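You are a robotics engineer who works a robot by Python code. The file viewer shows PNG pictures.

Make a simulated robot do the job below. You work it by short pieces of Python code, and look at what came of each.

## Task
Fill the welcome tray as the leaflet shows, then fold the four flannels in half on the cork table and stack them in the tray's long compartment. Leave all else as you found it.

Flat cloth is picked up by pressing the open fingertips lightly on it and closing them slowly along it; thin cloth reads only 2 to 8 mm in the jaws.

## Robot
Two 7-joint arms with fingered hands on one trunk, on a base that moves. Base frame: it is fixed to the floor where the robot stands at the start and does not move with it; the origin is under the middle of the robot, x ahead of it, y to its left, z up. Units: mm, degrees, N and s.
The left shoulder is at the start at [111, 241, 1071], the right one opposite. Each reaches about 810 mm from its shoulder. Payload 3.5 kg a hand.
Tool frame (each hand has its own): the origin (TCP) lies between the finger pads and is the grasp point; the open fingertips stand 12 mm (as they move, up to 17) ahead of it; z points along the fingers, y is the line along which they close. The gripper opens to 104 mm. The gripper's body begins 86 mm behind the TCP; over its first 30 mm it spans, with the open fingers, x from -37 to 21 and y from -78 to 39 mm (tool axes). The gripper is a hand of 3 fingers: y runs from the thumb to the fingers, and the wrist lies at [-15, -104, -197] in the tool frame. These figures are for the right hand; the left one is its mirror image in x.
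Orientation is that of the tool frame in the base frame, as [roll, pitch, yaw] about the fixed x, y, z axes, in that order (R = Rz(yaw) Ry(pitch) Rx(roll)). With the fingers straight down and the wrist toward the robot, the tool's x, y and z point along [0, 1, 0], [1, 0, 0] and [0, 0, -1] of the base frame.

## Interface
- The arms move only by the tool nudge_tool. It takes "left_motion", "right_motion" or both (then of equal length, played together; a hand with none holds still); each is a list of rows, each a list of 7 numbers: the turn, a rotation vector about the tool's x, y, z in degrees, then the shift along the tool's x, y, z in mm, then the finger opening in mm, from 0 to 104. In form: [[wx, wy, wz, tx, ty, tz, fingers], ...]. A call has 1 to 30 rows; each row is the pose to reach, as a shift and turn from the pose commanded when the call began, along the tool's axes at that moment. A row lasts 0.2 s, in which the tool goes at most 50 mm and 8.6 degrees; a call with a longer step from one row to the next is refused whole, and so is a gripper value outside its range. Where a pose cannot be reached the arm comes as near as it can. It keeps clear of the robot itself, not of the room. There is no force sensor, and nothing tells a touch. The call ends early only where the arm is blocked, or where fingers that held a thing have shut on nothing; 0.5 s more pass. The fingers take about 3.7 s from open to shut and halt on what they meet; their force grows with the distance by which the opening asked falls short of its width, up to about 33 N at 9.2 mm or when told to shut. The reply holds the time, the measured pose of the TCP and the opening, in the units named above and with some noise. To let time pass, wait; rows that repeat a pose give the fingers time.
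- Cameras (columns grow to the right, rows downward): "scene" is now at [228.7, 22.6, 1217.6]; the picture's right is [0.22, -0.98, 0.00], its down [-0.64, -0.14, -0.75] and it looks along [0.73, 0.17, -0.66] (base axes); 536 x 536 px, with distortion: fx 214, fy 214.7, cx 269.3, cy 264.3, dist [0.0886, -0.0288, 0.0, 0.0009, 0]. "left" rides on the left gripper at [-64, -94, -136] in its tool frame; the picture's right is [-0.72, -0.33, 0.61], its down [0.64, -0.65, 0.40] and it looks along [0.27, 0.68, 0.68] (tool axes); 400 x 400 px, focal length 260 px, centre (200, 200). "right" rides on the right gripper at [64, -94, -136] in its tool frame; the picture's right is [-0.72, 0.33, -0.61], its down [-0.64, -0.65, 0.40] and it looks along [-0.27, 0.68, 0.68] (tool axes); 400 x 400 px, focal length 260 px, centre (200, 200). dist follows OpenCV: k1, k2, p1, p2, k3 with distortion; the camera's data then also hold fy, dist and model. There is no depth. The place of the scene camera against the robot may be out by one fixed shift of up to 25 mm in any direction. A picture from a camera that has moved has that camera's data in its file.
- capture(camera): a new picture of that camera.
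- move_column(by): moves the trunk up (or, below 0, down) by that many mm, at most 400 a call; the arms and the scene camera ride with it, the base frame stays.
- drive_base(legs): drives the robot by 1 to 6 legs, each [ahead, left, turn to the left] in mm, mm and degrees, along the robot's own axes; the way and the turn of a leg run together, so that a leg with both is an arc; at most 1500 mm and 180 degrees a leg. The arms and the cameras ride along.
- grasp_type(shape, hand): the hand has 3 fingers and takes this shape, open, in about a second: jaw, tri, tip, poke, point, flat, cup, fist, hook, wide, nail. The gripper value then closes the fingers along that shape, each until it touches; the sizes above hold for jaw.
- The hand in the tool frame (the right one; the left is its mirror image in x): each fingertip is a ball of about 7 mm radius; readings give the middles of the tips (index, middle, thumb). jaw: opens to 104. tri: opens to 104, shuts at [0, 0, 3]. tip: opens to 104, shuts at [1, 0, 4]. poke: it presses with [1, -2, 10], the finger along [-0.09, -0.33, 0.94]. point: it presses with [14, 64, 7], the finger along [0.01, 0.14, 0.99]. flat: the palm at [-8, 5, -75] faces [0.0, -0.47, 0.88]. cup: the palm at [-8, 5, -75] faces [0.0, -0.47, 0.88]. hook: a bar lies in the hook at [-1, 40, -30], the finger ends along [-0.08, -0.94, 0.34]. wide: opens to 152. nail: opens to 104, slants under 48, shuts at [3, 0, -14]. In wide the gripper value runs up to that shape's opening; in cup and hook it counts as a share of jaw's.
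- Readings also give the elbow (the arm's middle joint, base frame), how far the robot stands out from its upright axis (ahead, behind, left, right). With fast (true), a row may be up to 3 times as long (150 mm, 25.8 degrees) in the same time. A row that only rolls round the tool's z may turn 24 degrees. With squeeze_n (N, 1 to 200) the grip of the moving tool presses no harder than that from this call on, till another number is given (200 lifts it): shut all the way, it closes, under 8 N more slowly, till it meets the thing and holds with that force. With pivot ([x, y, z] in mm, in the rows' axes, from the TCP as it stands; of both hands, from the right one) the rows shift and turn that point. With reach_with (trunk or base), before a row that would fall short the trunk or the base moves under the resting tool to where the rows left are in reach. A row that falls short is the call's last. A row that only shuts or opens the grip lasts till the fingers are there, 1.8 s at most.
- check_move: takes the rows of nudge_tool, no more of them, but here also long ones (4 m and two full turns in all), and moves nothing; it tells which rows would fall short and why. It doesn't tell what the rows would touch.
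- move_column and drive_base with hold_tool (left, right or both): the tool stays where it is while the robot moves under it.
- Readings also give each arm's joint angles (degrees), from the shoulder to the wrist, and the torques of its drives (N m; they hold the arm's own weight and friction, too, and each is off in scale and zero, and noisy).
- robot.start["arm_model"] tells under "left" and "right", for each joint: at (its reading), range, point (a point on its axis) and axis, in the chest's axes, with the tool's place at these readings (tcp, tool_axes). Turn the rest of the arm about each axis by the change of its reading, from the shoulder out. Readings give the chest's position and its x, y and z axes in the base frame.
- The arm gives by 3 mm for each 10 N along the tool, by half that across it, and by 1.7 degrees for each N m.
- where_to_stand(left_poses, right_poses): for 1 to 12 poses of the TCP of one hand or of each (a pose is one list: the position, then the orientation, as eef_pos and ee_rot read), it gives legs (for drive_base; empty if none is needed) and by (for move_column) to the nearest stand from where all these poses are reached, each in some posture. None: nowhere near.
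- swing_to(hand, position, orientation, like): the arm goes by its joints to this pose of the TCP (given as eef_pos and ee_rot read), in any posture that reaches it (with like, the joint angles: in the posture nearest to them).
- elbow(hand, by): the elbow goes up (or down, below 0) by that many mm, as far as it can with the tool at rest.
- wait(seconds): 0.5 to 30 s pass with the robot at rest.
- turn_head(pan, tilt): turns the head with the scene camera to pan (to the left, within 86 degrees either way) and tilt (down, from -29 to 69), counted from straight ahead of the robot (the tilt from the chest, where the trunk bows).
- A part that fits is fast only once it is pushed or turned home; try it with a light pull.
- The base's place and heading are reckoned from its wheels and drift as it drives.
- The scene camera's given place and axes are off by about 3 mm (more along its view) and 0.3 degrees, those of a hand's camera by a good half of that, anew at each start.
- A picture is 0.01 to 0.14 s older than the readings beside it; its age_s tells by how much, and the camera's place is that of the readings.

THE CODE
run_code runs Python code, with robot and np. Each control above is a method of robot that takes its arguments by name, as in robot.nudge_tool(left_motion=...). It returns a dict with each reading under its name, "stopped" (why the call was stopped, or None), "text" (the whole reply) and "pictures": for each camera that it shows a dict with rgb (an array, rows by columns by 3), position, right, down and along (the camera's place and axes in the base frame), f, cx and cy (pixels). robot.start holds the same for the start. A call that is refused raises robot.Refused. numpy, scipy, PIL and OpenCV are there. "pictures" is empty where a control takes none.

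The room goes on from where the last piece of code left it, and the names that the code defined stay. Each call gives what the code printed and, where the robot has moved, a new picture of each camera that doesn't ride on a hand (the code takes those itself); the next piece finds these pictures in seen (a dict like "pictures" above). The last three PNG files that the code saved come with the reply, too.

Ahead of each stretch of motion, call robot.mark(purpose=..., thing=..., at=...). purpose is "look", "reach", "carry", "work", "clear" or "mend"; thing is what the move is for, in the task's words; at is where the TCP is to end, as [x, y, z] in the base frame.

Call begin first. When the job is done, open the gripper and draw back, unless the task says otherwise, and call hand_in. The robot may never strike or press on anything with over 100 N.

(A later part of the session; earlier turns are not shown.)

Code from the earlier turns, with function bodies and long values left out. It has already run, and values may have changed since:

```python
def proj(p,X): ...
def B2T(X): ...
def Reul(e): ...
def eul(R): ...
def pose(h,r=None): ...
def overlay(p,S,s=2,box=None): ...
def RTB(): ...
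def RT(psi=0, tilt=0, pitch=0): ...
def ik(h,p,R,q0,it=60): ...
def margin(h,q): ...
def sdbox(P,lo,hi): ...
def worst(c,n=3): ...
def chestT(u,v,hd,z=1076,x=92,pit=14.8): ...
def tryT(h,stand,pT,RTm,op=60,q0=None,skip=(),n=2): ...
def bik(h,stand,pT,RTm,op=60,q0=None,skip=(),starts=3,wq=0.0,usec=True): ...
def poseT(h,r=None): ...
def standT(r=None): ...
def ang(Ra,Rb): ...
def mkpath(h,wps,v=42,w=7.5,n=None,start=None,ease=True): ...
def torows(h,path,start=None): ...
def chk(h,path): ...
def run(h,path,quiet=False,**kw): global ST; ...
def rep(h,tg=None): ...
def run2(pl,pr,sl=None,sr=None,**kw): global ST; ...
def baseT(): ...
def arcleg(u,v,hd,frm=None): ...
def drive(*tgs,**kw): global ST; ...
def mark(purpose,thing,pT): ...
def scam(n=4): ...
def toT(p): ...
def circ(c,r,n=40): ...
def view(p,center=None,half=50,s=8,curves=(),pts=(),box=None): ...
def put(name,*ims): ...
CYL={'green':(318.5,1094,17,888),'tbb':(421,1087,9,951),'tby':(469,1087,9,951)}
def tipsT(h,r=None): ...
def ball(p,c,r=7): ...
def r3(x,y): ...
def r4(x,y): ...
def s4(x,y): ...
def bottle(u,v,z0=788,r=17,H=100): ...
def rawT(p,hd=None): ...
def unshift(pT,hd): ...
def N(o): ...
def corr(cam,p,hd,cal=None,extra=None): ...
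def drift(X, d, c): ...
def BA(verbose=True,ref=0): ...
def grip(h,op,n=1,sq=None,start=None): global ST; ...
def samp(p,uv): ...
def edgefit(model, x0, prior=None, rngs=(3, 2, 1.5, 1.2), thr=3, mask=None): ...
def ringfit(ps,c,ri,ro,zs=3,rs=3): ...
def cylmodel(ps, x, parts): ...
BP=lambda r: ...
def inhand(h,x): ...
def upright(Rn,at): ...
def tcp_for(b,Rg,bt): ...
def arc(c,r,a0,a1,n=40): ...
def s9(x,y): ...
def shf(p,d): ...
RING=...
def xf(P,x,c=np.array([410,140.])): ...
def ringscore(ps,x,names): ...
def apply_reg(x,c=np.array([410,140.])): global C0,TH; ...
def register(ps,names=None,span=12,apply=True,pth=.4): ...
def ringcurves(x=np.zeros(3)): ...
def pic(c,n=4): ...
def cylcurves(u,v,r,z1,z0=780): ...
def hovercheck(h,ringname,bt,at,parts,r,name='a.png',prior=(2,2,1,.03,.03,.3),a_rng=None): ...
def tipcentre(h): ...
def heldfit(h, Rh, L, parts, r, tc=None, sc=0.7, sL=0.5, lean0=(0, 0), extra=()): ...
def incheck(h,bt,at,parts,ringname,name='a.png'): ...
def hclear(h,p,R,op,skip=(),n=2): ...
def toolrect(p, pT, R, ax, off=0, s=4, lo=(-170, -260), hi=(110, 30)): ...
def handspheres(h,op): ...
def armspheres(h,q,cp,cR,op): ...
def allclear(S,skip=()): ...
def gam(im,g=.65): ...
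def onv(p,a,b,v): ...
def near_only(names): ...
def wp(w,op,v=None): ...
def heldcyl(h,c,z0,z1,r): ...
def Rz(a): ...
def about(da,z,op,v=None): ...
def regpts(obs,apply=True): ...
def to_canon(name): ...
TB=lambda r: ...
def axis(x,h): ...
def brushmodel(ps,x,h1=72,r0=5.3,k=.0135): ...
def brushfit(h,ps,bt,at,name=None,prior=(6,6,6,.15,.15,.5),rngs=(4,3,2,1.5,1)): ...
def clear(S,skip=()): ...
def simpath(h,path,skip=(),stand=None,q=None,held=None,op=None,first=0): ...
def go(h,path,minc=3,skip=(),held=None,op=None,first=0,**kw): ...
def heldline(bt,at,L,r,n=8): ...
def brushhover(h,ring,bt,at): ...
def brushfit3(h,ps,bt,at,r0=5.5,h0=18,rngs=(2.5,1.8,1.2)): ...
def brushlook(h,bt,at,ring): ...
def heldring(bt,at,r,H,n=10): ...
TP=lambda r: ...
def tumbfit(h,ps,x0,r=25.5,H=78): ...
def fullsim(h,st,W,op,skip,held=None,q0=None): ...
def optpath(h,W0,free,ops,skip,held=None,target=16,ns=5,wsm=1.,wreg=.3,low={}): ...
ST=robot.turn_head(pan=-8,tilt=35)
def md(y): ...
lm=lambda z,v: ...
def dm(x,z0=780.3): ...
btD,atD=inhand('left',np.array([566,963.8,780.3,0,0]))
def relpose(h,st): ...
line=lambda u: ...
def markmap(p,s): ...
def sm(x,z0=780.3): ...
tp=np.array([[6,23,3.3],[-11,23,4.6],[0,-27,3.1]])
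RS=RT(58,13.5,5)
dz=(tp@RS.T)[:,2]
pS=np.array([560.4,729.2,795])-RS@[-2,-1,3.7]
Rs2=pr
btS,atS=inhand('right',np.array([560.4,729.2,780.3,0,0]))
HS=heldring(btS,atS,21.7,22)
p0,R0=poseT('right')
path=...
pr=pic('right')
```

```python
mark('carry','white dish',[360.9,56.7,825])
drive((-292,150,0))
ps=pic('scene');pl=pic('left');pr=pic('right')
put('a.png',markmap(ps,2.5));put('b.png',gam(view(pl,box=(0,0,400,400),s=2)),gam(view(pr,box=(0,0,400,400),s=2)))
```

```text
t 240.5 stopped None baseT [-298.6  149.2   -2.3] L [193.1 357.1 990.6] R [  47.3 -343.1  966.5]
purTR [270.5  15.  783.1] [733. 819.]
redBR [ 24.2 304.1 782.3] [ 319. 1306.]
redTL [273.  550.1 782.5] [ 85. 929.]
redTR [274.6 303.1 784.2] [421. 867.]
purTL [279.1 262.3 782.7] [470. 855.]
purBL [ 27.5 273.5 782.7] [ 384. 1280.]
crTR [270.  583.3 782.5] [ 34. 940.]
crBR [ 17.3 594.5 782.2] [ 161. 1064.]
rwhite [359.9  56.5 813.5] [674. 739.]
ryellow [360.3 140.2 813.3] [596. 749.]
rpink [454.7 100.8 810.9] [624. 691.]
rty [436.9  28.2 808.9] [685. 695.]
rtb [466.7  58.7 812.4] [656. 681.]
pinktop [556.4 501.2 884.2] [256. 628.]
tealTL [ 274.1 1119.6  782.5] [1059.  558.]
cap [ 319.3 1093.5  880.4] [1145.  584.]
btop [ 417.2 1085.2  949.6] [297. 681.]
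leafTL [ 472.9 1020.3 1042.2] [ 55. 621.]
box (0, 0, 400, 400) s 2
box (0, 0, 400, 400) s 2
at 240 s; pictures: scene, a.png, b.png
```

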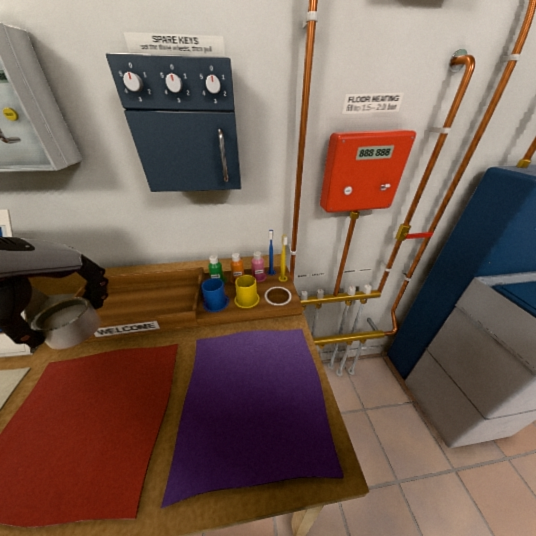

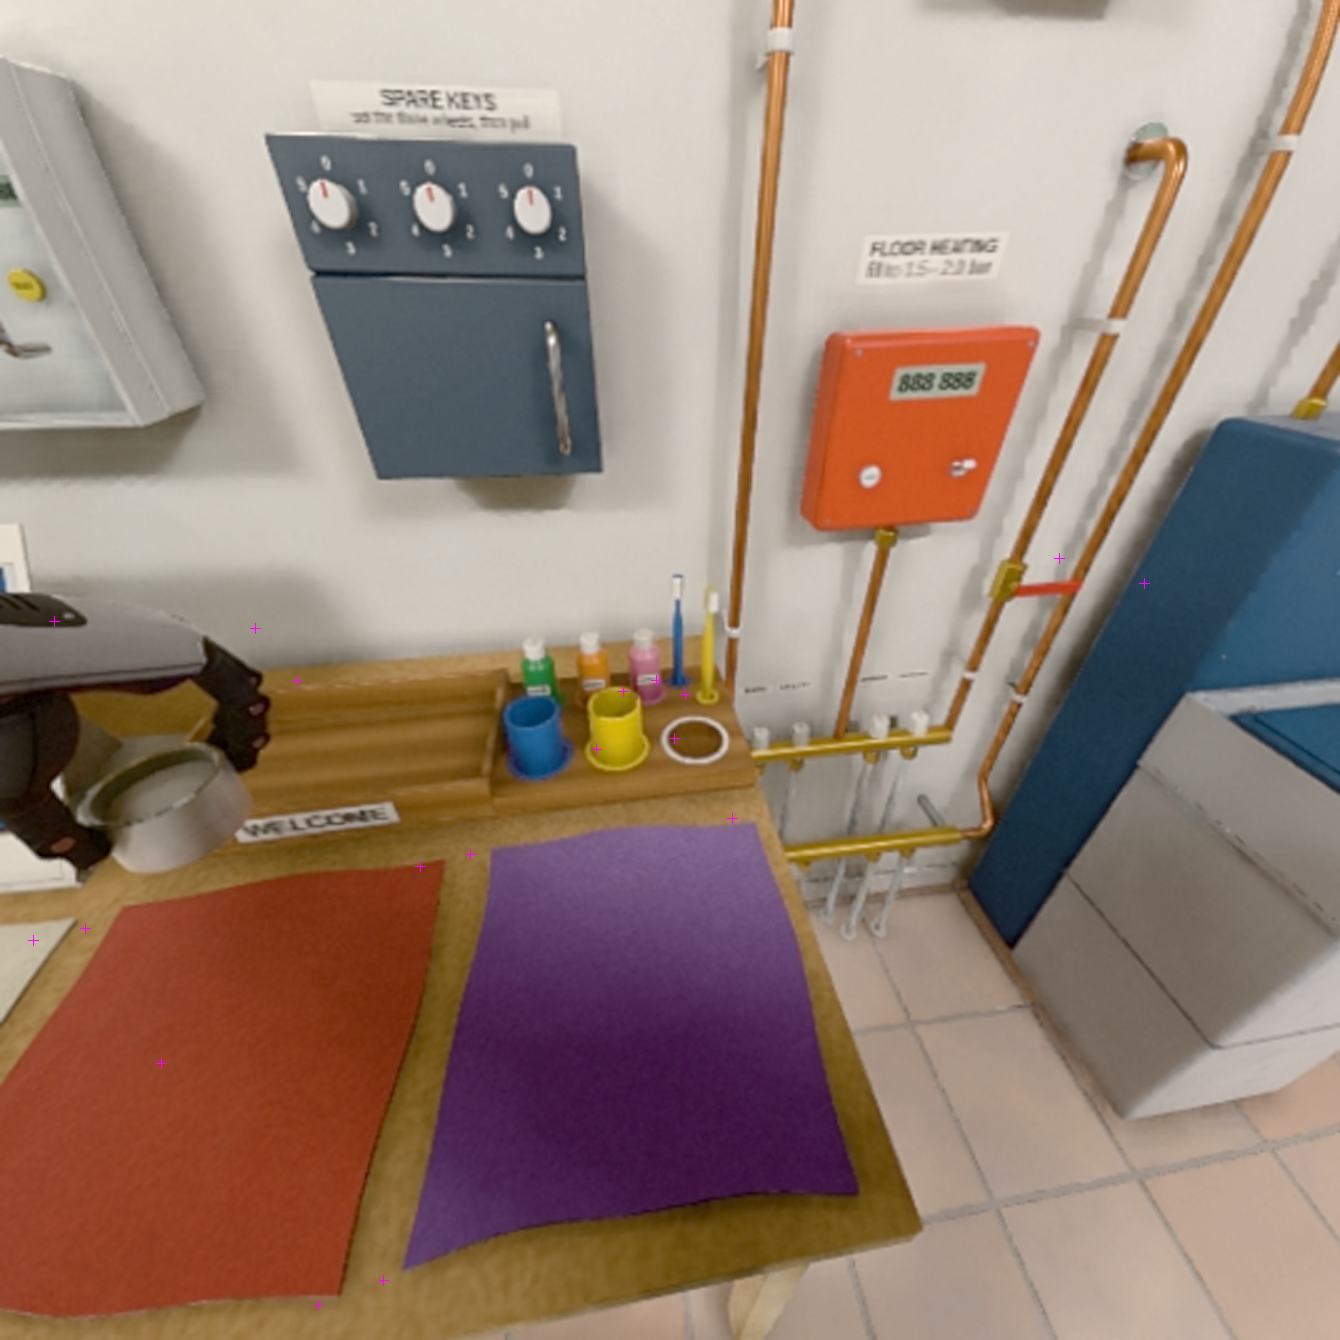

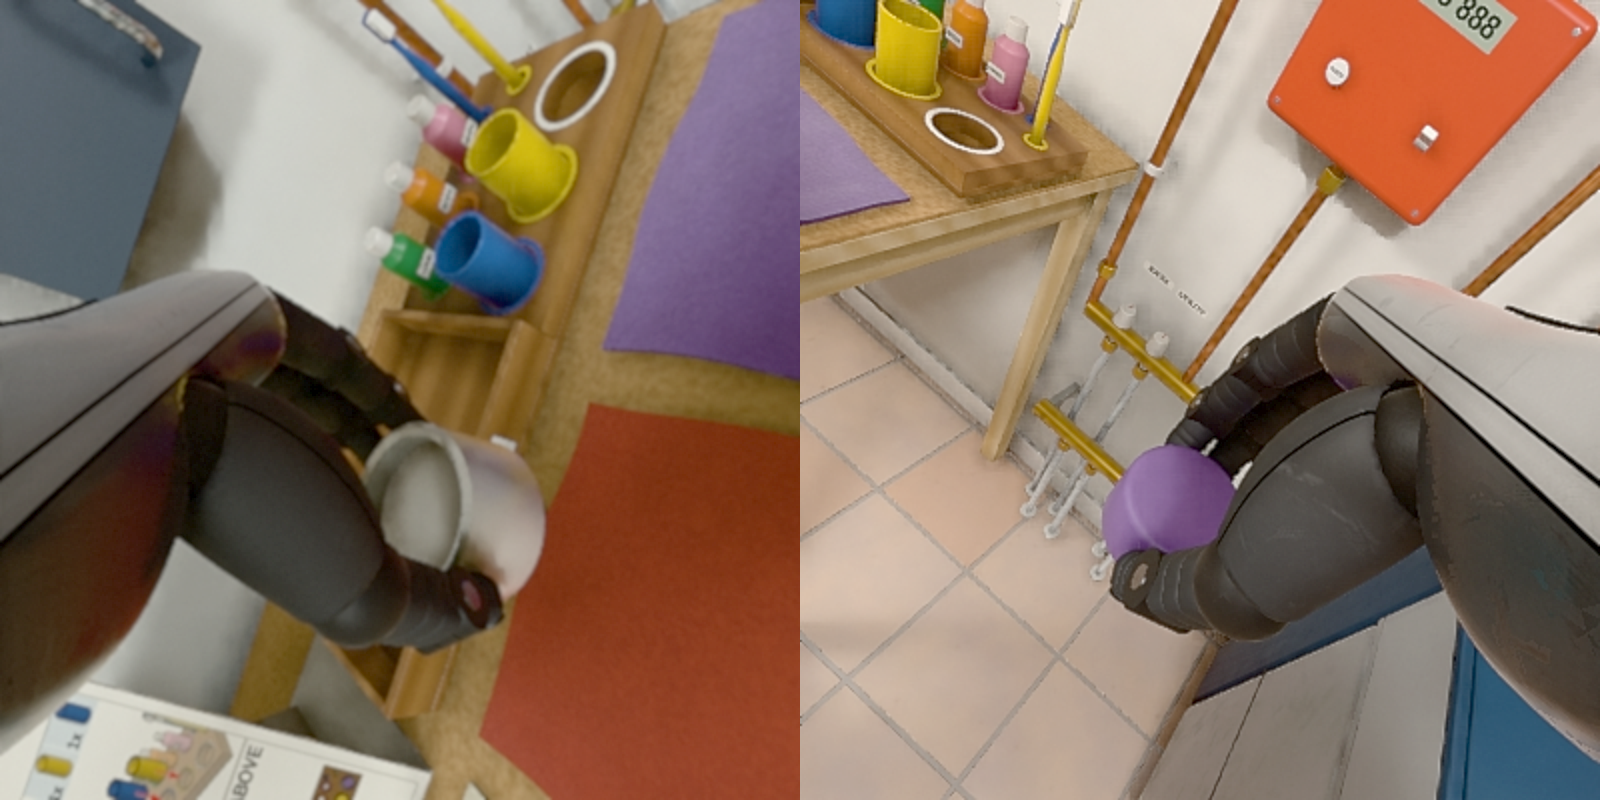

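```python
regpts([('purTR',ps,757/2.5,822/2.5),('redBR',ps,340/2.5,1296/2.5),('redTL',ps,121/2.5,908/2.5),('redTR',ps,445/2.5,860/2.5),('purTL',ps,491/2.5,850/2.5),('purBL',ps,403/2.5,1272/2.5),('crTR',ps,78/2.5,920/2.5)])
ps=pic('scene');pl=pic('left');pr=pic('right')
for p in (ps,pl,pr): register([p],['white','tyellow'],span=6,apply=False,pth=.05)
register([pl,pr,ps],['white','tyellow'],span=6,pth=.1)
ps=pic('scene');pl=pic('left');pr=pic('right');print(baseT())
p,R=poseT('left');b=p+R@btD;a=R@atD
x0=np.r_[b,a[0]/a[2],a[1]/a[2]];print(x0)
def dishc(pp,x): return cylmodel([pp],x,[('side',29.7,3,30),('near',29.7,0,0),('far',29.7,33.5,0),('full',25.4,33.5,0)])
put('a.png',gam(view(pl,b+[0,0,15],65,6,curves=[c for _,c in dishc(pl,x0)])),gam(view(ps,b+[0,0,15],48,8,curves=[c for _,c in dishc(ps,x0)])))
put('b.png',*[gam(view(p,[370,70,811],45,6,curves=ringcurves())) for p in (ps,pl,pr)])
```

```text
reg [  3.08 -16.81  -2.37] res [-0.89  0.84 -0.06 -0.56  1.26  0.62 -0.12  0.2   0.77  0.24  0.16  0.12 -1.24 -0.25 -1.19]
  edgefit n [48, 42, 19, 43] med px 0.25
reg (np.float32(26.71949), np.int64(6), np.int64(0)) [5.14 0.69 0.  ]
  edgefit n [30, 36, 26, 42] med px 0.24
reg (np.float32(27.683922), np.int64(6), np.int64(-2)) [6.3  0.14 0.  ]
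  edgefit n [50, 50, 37, 47] med px 0.21
reg (np.float32(38.592087), np.int64(6), np.int64(0)) [5.5  0.44 0.  ]
  edgefit n [27, 32, 26, 40, 50, 50, 41, 48, 50, 50, 16, 43] med px 0.24
reg (np.float32(92.82871), np.int64(6), np.int64(0)) [5.01 0.52 0.43]
[-299.5  150.1   -0.4]
[186.1 376.9 961.5  -0.   -0. ]
box (158, 189, 288, 319) s 6
box (24, 273, 120, 369) s 8
box (227, 248, 317, 338) s 6
box (234, 8, 324, 98) s 6
box (36, 15, 126, 105) s 6
at 240 s; pictures: a.png, b.png
```

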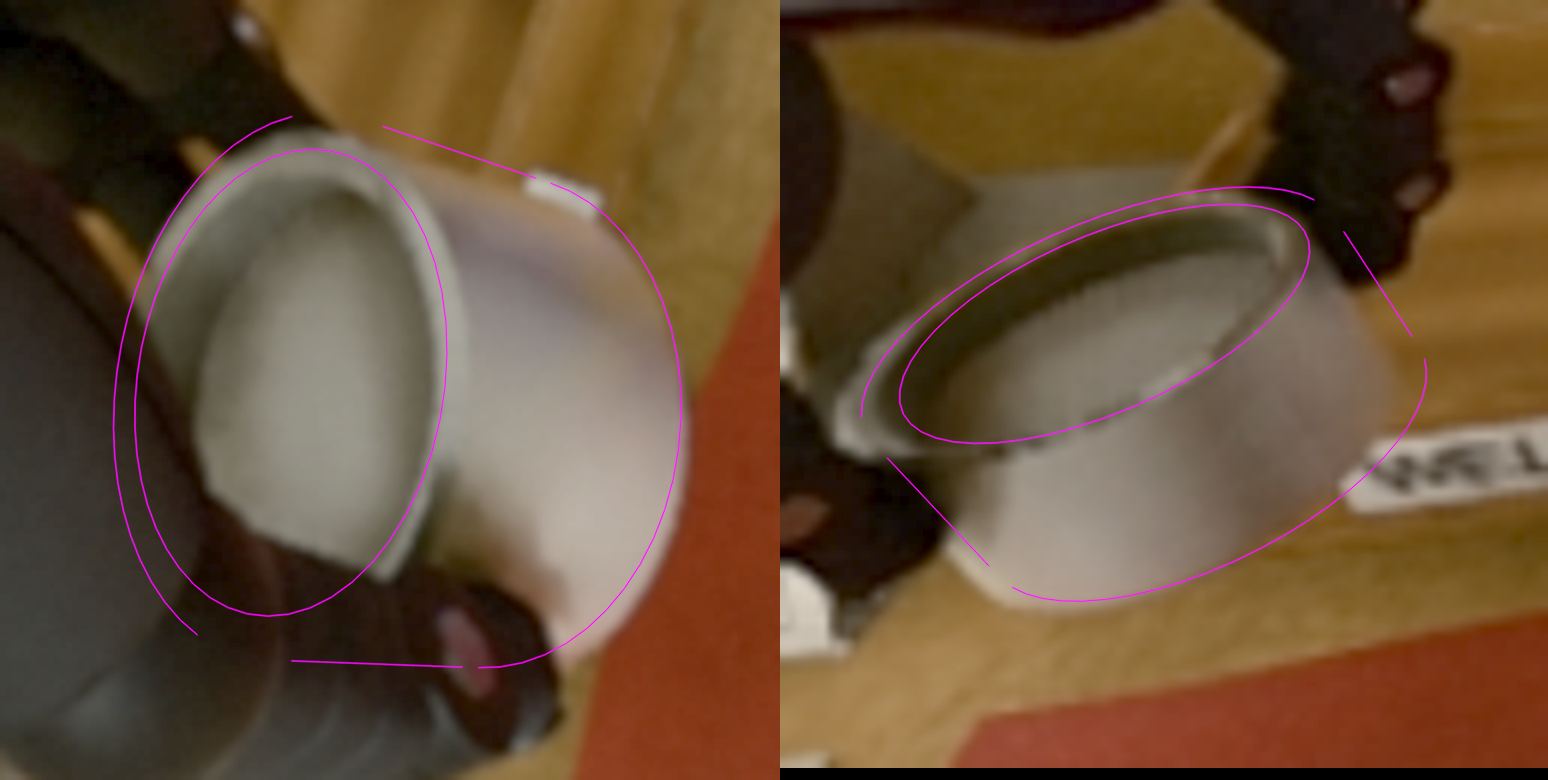

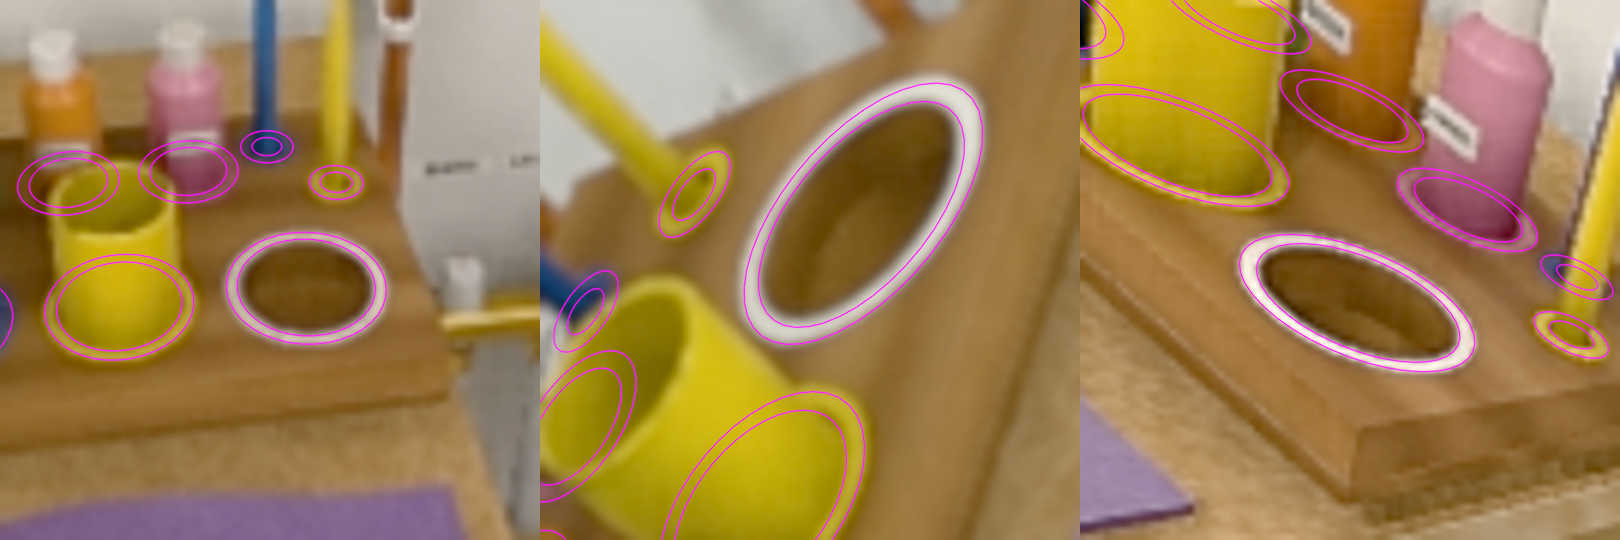

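```python
def occl(h,p,c,pad=1.5):
    # True where curve point is hidden by the hand model
    q,R=poseT(h);t=np.array(ST[h+'_fingertips']);S=handspheres(h,ST[h+'_opening']);S[:,:3]=S[:,:3]@R.T+q;S=S[:35]
    d=c-p['position'];L=np.linalg.norm(d,axis=1);d/=L[:,None];w=S[:,:3]-p['position']
    s=d@w.T;dist=np.sqrt(np.maximum((w**2).sum(1)[None]-s**2,0))
    return ((dist<S[:,3]*1.25+pad)&(s<L[:,None])&(s>0)).any(1)
def fitheld(h,ps_,x0,parts,prior):
    o=cylmodel(ps_,x0,parts);keep=[~occl(h,p,c) for p,c in o]
    m=lambda x:[(p,c[k]) for (p,c),k in zip(cylmodel(ps_,x,parts),keep) if k.sum()>3]
    x=edgefit(m,x0,prior,rngs=(3,2,1.5,1.2));return x,m(x)
DP=[('side',29.5,3,30),('near',29.5,0,0),('far',29.5,33.5,0),('full',25.4,33.5,0)]
x1=x0+np.r_[R@[0,-2,0],0,0]
for pp in ([pl],[ps],[pl,ps]):
    x,m=fitheld('left',pp,x1,DP,[3,3,1,.03,.03]);print(np.round(x,3).tolist(),[np.round(v,3).tolist() for v in inhand('left',x)])
put('a.png',gam(view(pl,b+[0,0,15],65,6,curves=[c for p,c in m if p is pl])),gam(view(ps,b+[0,0,15],48,8,curves=[c for p,c in m if p is ps])))
print(tipcentre('left'),ST['left_fingertips'])
```

```text
edgefit n [19, 21, 7, 19] med px 0.23
[183.052, 378.27, 963.583, -0.004, 0.04] [[-3.537, -3.463, 26.877], [0.242, -0.024, -0.97]]
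  edgefit n [4, 21, 25, 8, 38] med px 0.18
[189.544, 385.194, 956.602, -0.027, -0.028] [[4.076, -1.56, 35.665], [0.174, -0.008, -0.985]]
  edgefit n [19, 21, 6, 13, 4, 15, 20, 11, 33] med px 0.26
[184.345, 378.406, 962.784, -0.055, 0.034] [[-2.931, -2.432, 27.825], [0.211, -0.064, -0.975]]
box (158, 189, 288, 319) s 6
box (24, 273, 120, 369) s 8
(array([ 4.7, -3.4,  3.9]), np.float64(33.13863485487001)) [[-6.0, 28.0, 4.4], [10.8, 29.2, 4.2], [-0.5, -36.1, 3.2]]
at 240 s; pictures: a.png
```

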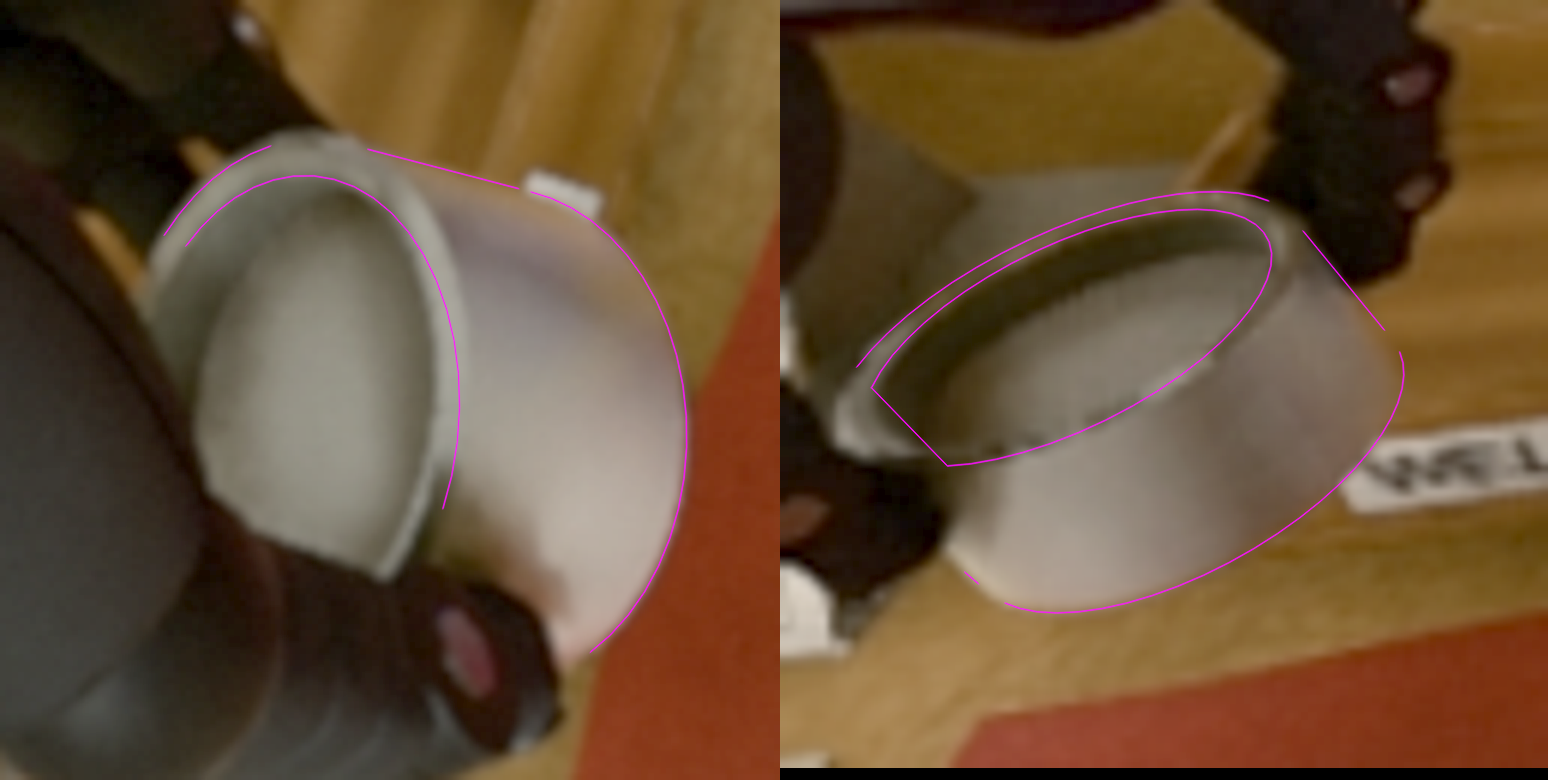

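```python
btD=np.array([-3.3,-2.5,28.6]);atD=np.array([.208,-.01,-.978]);atD/=np.linalg.norm(atD);HD=heldring(btD,atD,29.5,33.5)
RL=upright(RT(-56,12,0),atD);pHov=tcp_for([360.9,56.7,821],RL,btD)
def camat(h,p,R):
    sg=1 if h=='right' else -1;c=dict(pr if h=='right' else pl);q,Rq=poseT(h)
    c['position']=p+R@(Rq.T@(c['position']-q))
    for k in ('right','down','along'): c[k]=R@Rq.T@c[k]
    return c
for w in [[230,-130,890,15,13,5],[250,-110,880,22,13,5],[260,-90,880,20,13,5]]:
    c=camat('right',np.array(w[:3],float),RT(*w[3:]));print(w,c['position'],proj(c,[360.9,56.7,820]),np.linalg.norm(c['position']-[360.9,56.7,820]))
pathL=mkpath('left',[wp([275,170,945,-45,12,0],0),wp([340,75,895,-54,12,0],0),(pHov,RL,0,28)])
pathR=mkpath('right',[wp([250,-115,885,20,13,5],0)],n=len(pathL))
simpath('left',pathL,held=HD,op=52);simpath('right',pathR,held=HS,op=40)
def handgap(a,b,oa=50,ob=50):
    A=handspheres('left',oa);A[:,:3]=A[:,:3]@a[1].T+a[0];B=handspheres('right',ob);B[:,:3]=B[:,:3]@b[1].T+b[0]
    return (np.linalg.norm(A[:,None,:3]-B[None,:,:3],axis=2)-A[:,None,3]-B[None,:,3]).min()
print(min(handgap(a,b) for a,b in zip(pathL,pathR)))
print(robot.check_move(left_motion=torows('left',pathL),right_motion=torows('right',pathR))['text'])
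print(robot.check_move(left_motion=torows('left',pathL+[(pHov-[0,0,26],RL,0)]))['text'])
```

```text
[230, -130, 890, 15, 13, 5] [ 120.3 -127.  1026.5] [112.4 115.5] 366.45950534322384
[250, -110, 880, 22, 13, 5] [ 140.8 -120.4 1016.5] [133.8 127.1] 344.1697490846633
[260, -90, 880, 20, 13, 5] [ 150.5  -96.6 1016.5] [132.7 138.5] 326.19836059322154
 sim left rows 12 ikerr 0.1 margin 14 q [ 98.  -3. -84.  56.  68. -56.   3.] [('yellow', 9, (8, 55)), ('trayblock', 10, (11, 54)), ('tby', 20, (11, 13)), ('table', 41, (11, 54))]
 sim right rows 12 ikerr 0.0 margin 23 q [ 93.  72. -79. 113.  83. -49.  26.] [('trayblock', 124, (11, 0)), ('table', 132, (11, 63)), ('tby', 172, (11, 4)), ('tbb', 218, (11, 4))]
110.47976963365443
every row is in reach
left fingertips at the last pose, as now bent (base frame): [[828.0, 37.0, 844.0], [842.0, 46.0, 847.0], [791.0, 90.0, 846.0]]
right fingertips at the last pose, as now bent (base frame): [[737.0, -98.0, 884.0], [744.0, -113.0, 881.0], [693.0, -124.0, 880.0]]
every row is in reach
left fingertips at the last pose, as now bent (base frame): [[828.0, 37.0, 818.0], [842.0, 46.0, 821.0], [791.0, 90.0, 820.0]]
at 240 s; pictures: scene
```

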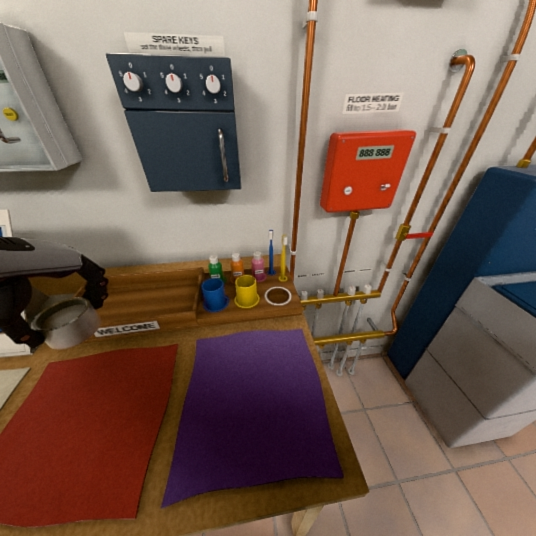

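```python
pathL=mkpath('left',[wp([262,165,945,-45,12,0],0),wp([335,62,895,-54,12,0],0),(pHov,RL,0,28)])
pathR=mkpath('right',[wp([255,-100,882,20,13,5],0)],n=len(pathL))
assert simpath('left',pathL,held=HD,op=52)>8
mark('carry','white dish',pHov-[0,0,25])
run2(pathL,pathR)
ps=pic('scene');pl=pic('left');pr=pic('right')
p,R=poseT('left');b=p+R@btD;a=R@atD;x0=np.r_[b,a[0]/a[2],a[1]/a[2]];print(x0)
wr=[circ(RING['white'][:3],r) for r in RING['white'][3:]]
put('a.png',gam(view(pr,b+[0,0,8],40,10,curves=[c for _,c in cylmodel([pr],x0,DP)]+wr)),gam(view(pr,b+[0,0,8],40,10)))
put('b.png',gam(view(pl,b+[0,0,8],80,5,curves=[c for _,c in cylmodel([pl],x0,DP)]+wr)),gam(view(ps,b+[0,0,8],25,16,curves=[c for _,c in cylmodel([ps],x0,DP)]+wr)))
```

```text
sim left rows 13 ikerr 0.1 margin 13 q [ 98.  -3. -84.  56.  68. -56.   3.] [('trayblock', 10, (12, 54)), ('tby', 20, (12, 13)), ('yellow', 24, (8, 54)), ('table', 41, (12, 54))]
t 244.2 left stopped None T [361.1  53.5 849. ] open 48.4 q [98.7, -2.8, -85.3, 55.9, 68.4, -54.8, 3.2] chest [-206.6  152.7 1078.9] ('err', array([ 0.9,  0.7, -0.6]), np.float64(0.27))
t 244.2 right stopped None T [255.4 -99.1 881.7] open 35.1 q [97.0, 70.0, -83.5, 113.3, 80.1, -47.3, 29.2] chest [-206.6  152.7 1078.9] ('err', array([ 0.4,  0.9, -0.3]), np.float64(0.26))
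[361.9  57.3 820.4  -0.    0. ]
box (92, 87, 172, 167) s 10
box (92, 87, 172, 167) s 10
box (150, 179, 310, 339) s 5
box (253, 265, 303, 315) s 16
at 244 s; pictures: scene, a.png, b.png
```

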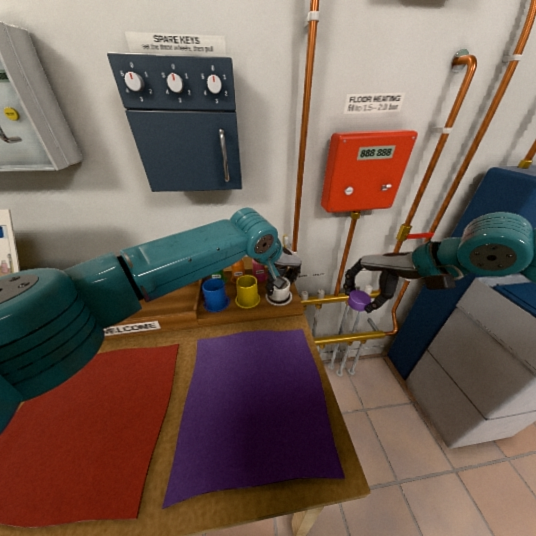

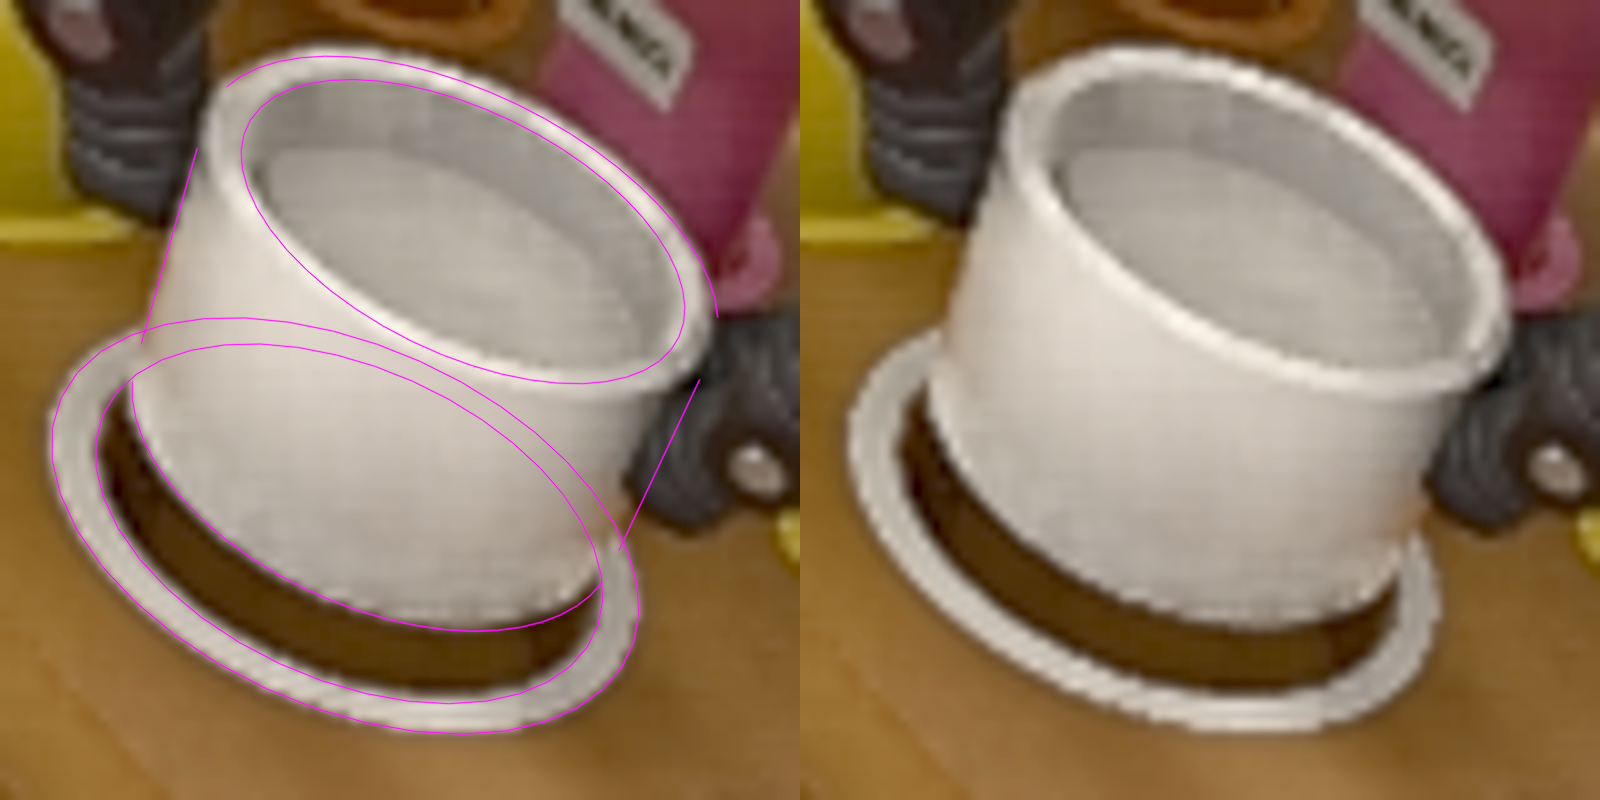

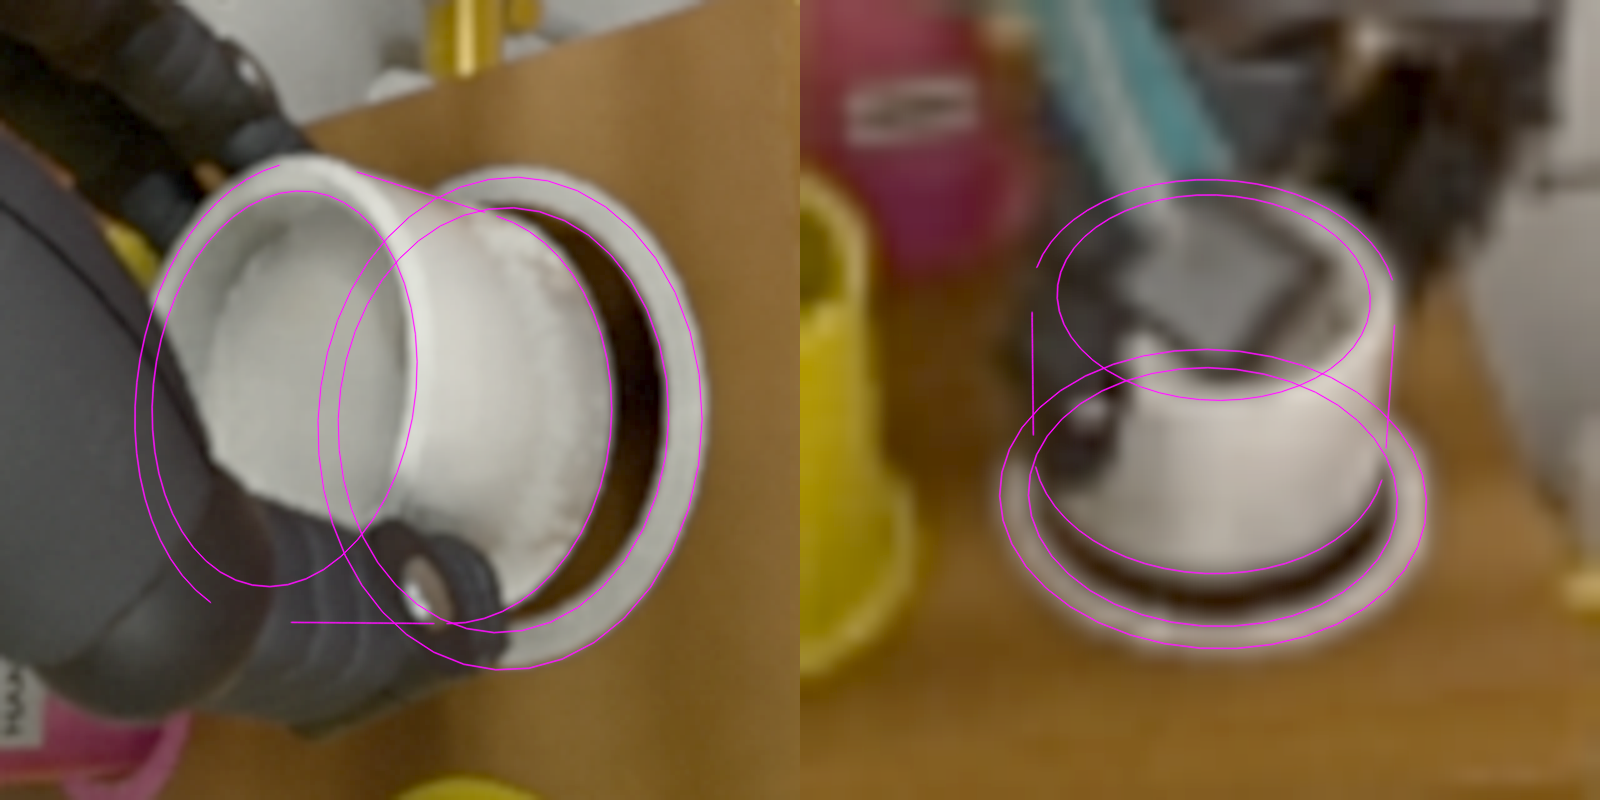

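```python
def ringnear(p,c,r,span=1.5):
    d=np.array(c)-p['position'];a0=np.arctan2(d[1],d[0])+np.pi;t=np.linspace(-span,span,40)+a0
    return np.c_[c[0]+r*np.cos(t),c[1]+r*np.sin(t),np.full(40,c[2])]
def shifted(p,d):
    q=dict(p);q['position']=p['position']+d[0]*p['right']+d[1]*p['down'];return q
def relmodel(x):
    # x: bottom(3), lean(2), r, H, rin, ring rin, ring rout, cam shifts(4)
    out=[]
    for p,d in ((pl,x[10:12]),(pr,x[12:14])):
        q=shifted(p,d)
        out+=cylmodel([q],x[:5],[('side',x[5],5,x[6]-3),('near',x[5],0,0),('far',x[5],x[6],0)])
        if p is pr: out+=cylmodel([q],x[:5],[('near',x[7],x[6],0)])
        out+=[(q,ringnear(p,RING['white'][:3],x[8],1.1)),(q,ringnear(p,RING['white'][:3],x[9],1.6))]
    return out
xr0=np.r_[x0,29.4,33.5,25.4,30.9,36,0,0,0,0]
keep=[~occl('left',p,c) for p,c in relmodel(xr0)]
m=lambda x:[(p,c[k]) for (p,c),k in zip(relmodel(x),keep) if k.sum()>3]
xr=edgefit(m,xr0,[3,3,1.5,.03,.03,.7,1.5,1,.7,.7,2,2,2,2],rngs=(1.8,1.5,1.2,1));print(np.round(xr,3).tolist())
put('a.png',gam(view(shifted(pr,xr[12:14]),b+[0,0,8],40,10,curves=[c for p,c in m(xr) if p['rgb'] is pr['rgb']])),gam(view(shifted(pl,xr[10:12]),b+[0,0,8],80,5,curves=[c for p,c in m(xr) if p['rgb'] is pl['rgb']])))
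print(inhand('left',xr[:5]))
```

```text
edgefit n [21, 21, 7, 40, 37, 8, 25, 19, 23, 40, 40] med px 0.13
[361.312, 57.513, 819.538, 0.007, 0.003, 28.823, 35.456, 25.519, 30.851, 36.523, -0.073, 1.009, 0.127, 0.457]
box (92, 86, 172, 166) s 10
box (150, 177, 310, 337) s 5
(array([-3.9, -3. , 29.3]), array([ 0.2, -0. , -1. ]))
at 244 s; pictures: a.png
```

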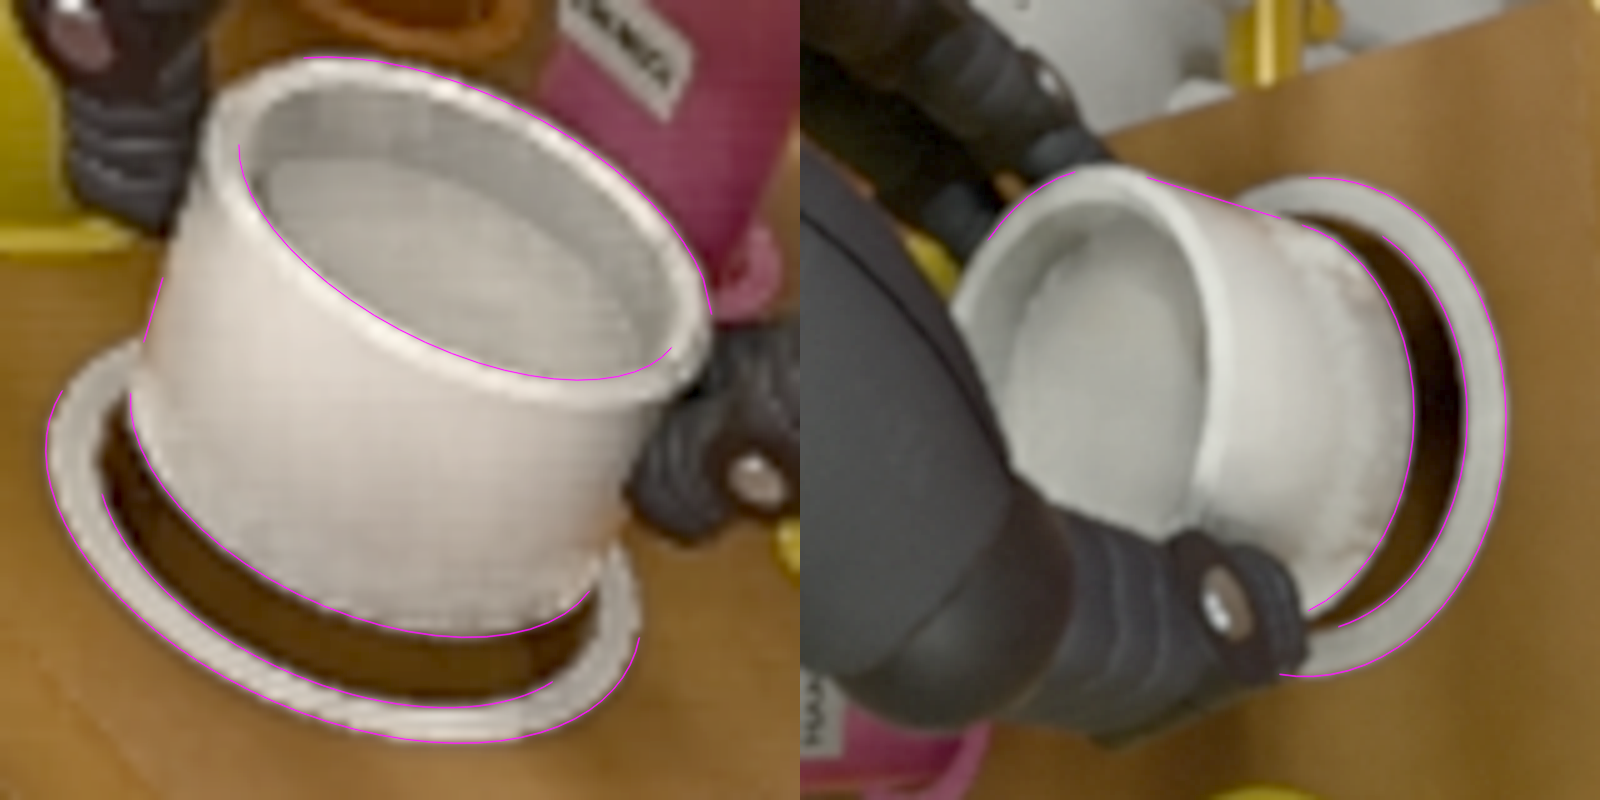

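```python
p0,R0=poseT('left');d=np.array([-.4,-.8,0])
path=[(p0+d+[0,0,-z],R0,0) for z in (3,7,11,14)]
run('left',path)
e=poseT('left')[0]-path[-1][0];print(e)
if e[2]<1.5:
    st=(path[-1][0],R0)
    path=[(p0+d+[0,0,-z],R0,0) for z in (18,22,24.5)]
    run('left',path,start=st)
pl=pic('left');pr=pic('right')
p,R=poseT('left');print(p+R@[-3.9,-3,29.3],ST['left_fingertips'])
put('a.png',gam(view(pr,[361,57,820],40,10)),gam(view(pl,[361,57,820],80,5)))
```

```text
t 245.5 left stopped None T [360.5  52.9 835.7] open 48.8 q [97.3, -3.0, -85.8, 55.6, 67.3, -53.7, 3.4] chest [-206.6  152.7 1078.9] ('err', array([-0.2,  0.1,  0.7]), np.float64(0.0))
[-0.2  0.1  0.7]
t 246.6 left stopped None T [360.1  52.8 825.9] open 48.8 q [96.3, -3.0, -86.1, 55.5, 66.4, -52.8, 3.6] chest [-206.7  152.7 1078.9] ('err', array([-0.6,  0.1,  1.4]), np.float64(0.1))
[360.4  56.7 796.5] [[-6.2, 28.7, 4.0], [10.8, 29.2, 4.2], [-2.5, -37.5, 3.8]]
box (90, 93, 170, 173) s 10
box (135, 177, 295, 337) s 5
at 247 s; pictures: scene, a.png
```

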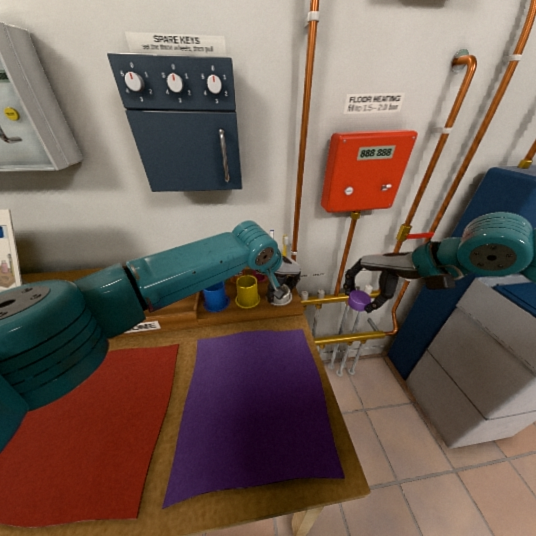

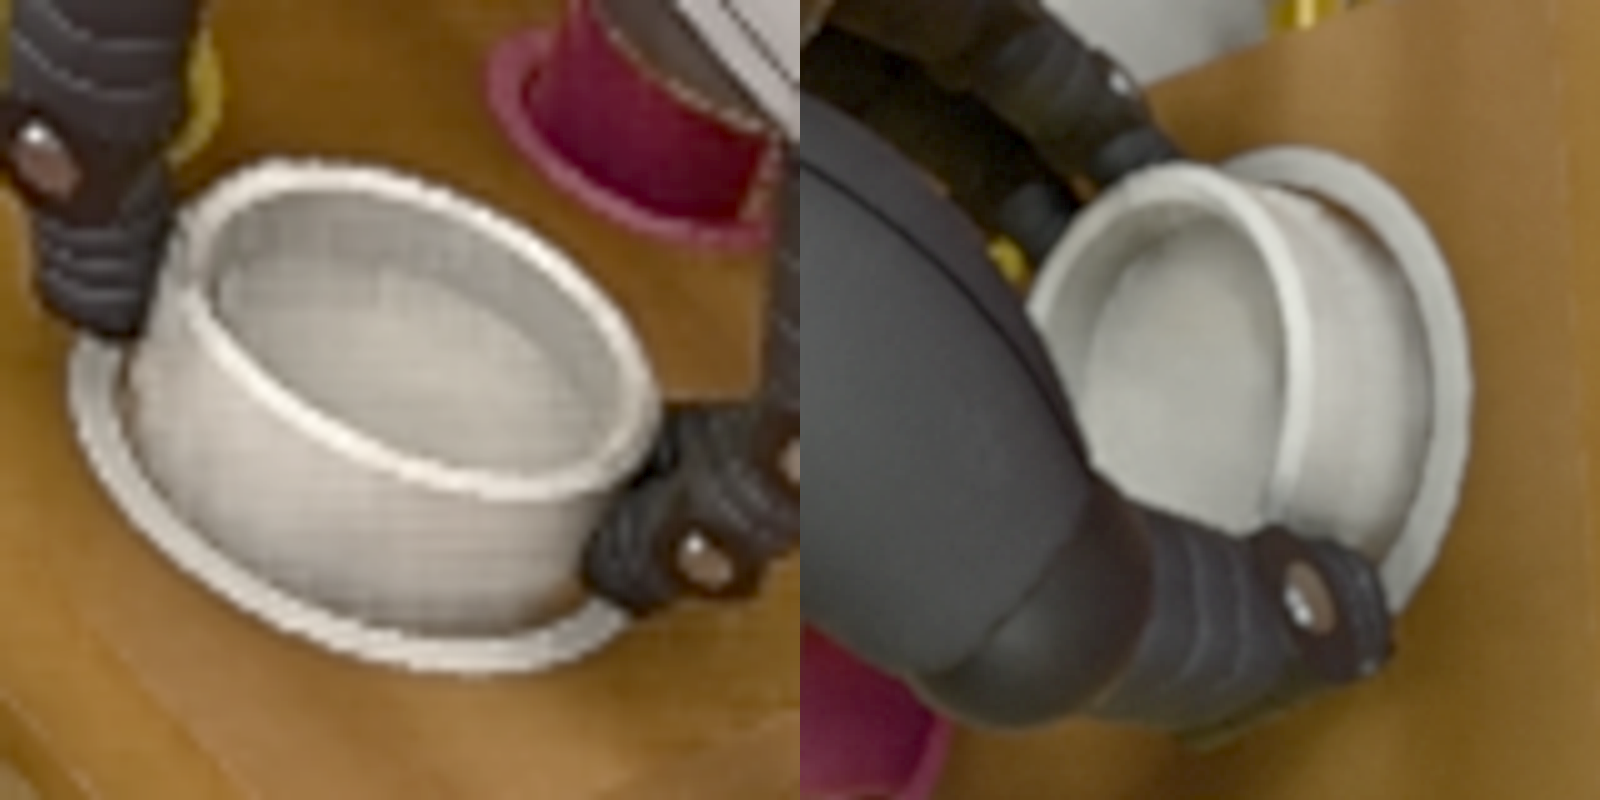

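```python
mark('clear','white dish',[250,225,930])
grip('left',70)
ps=pic('scene');pl=pic('left');pr=pic('right')
p,R=poseT('right');b=p+R@btS;a=R@atS;x0=np.r_[b,a[0]/a[2],a[1]/a[2]];print(np.round(x0,3).tolist(),ST['right_fingertips'],tipcentre('right'))
SP=[('side',21.5,3,19),('near',21.3,0.5,0),('far',21.3,21.8,0)]
for pp in ([pr],[pr,ps]):
    x,m=fitheld('right',pp,x0,SP,[2,2,1,.04,.04]);print(np.round(x,3).tolist(),[np.round(v,3).tolist() for v in inhand('right',x)])
put('a.png',gam(view(pr,b+[0,0,11],50,8,curves=[c for p,c in m if p is pr]+[circ(x[:3]+21.8*np.r_[x[3:],1],20.8)])),gam(view(ps,b+[0,0,11],20,20,curves=[c for p,c in m if p is ps])))
xd=[360.9,56.7,796,0,0]
DP2=[('side',29,18,32),('far',29,35,0),('full',25.4,35,0)]
x,m=fitheld('left',[pr,pl],np.array(xd,float),DP2,[2,2,2,.01,.01]);print(np.round(x,3).tolist())
put('b.png',*[gam(view(pr,[361,57,820],32,8,curves=[c for p,c in m if p is pr]+[arc_ for _,arc_ in cylmodel([pr],x,[('far',25.2,35-d,0)])])) for d in (9,11,13)])
```

```text
t 248.1 left stopped None T [359.9  52.8 824.8] open 72.3 q [96.2, -3.1, -86.2, 55.3, 66.4, -52.7, 3.5] chest [-206.7  152.7 1078.9] 
 tips [[-7.4, 48.2, 2.9], [11.2, 41.2, 3.3], [-0.2, -43.0, 2.9]]
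[255.118, -101.077, 864.133, -0.003, 0.018] [[6.2, 23.4, 4.6], [-11.2, 23.7, 4.4], [0.3, -26.8, 1.9]] (array([-2.9, -1. ,  3.6]), np.float64(26.025809268282938))
  edgefit n [25, 10, 12] med px 0.16
[255.217, -100.374, 864.174, -0.01, 0.003] [[-5.075, -2.124, 16.802], [0.226, 0.079, -0.971]]
  edgefit n [25, 10, 12, 25, 19, 20] med px 0.12
[254.963, -100.42, 864.379, -0.023, -0.002] [[-4.982, -2.36, 16.591], [0.226, 0.065, -0.972]]
box (137, 208, 237, 308) s 8
box (339, 280, 379, 320) s 20
  edgefit n [25, 17, 0, 29, 25, 1, 10] med px 0.18
[358.76, 56.515, 796.582, 0.004, 0.033]
box (98, 101, 162, 165) s 8
box (98, 101, 162, 165) s 8
box (98, 101, 162, 165) s 8
at 248 s; pictures: scene, a.png, b.png
```

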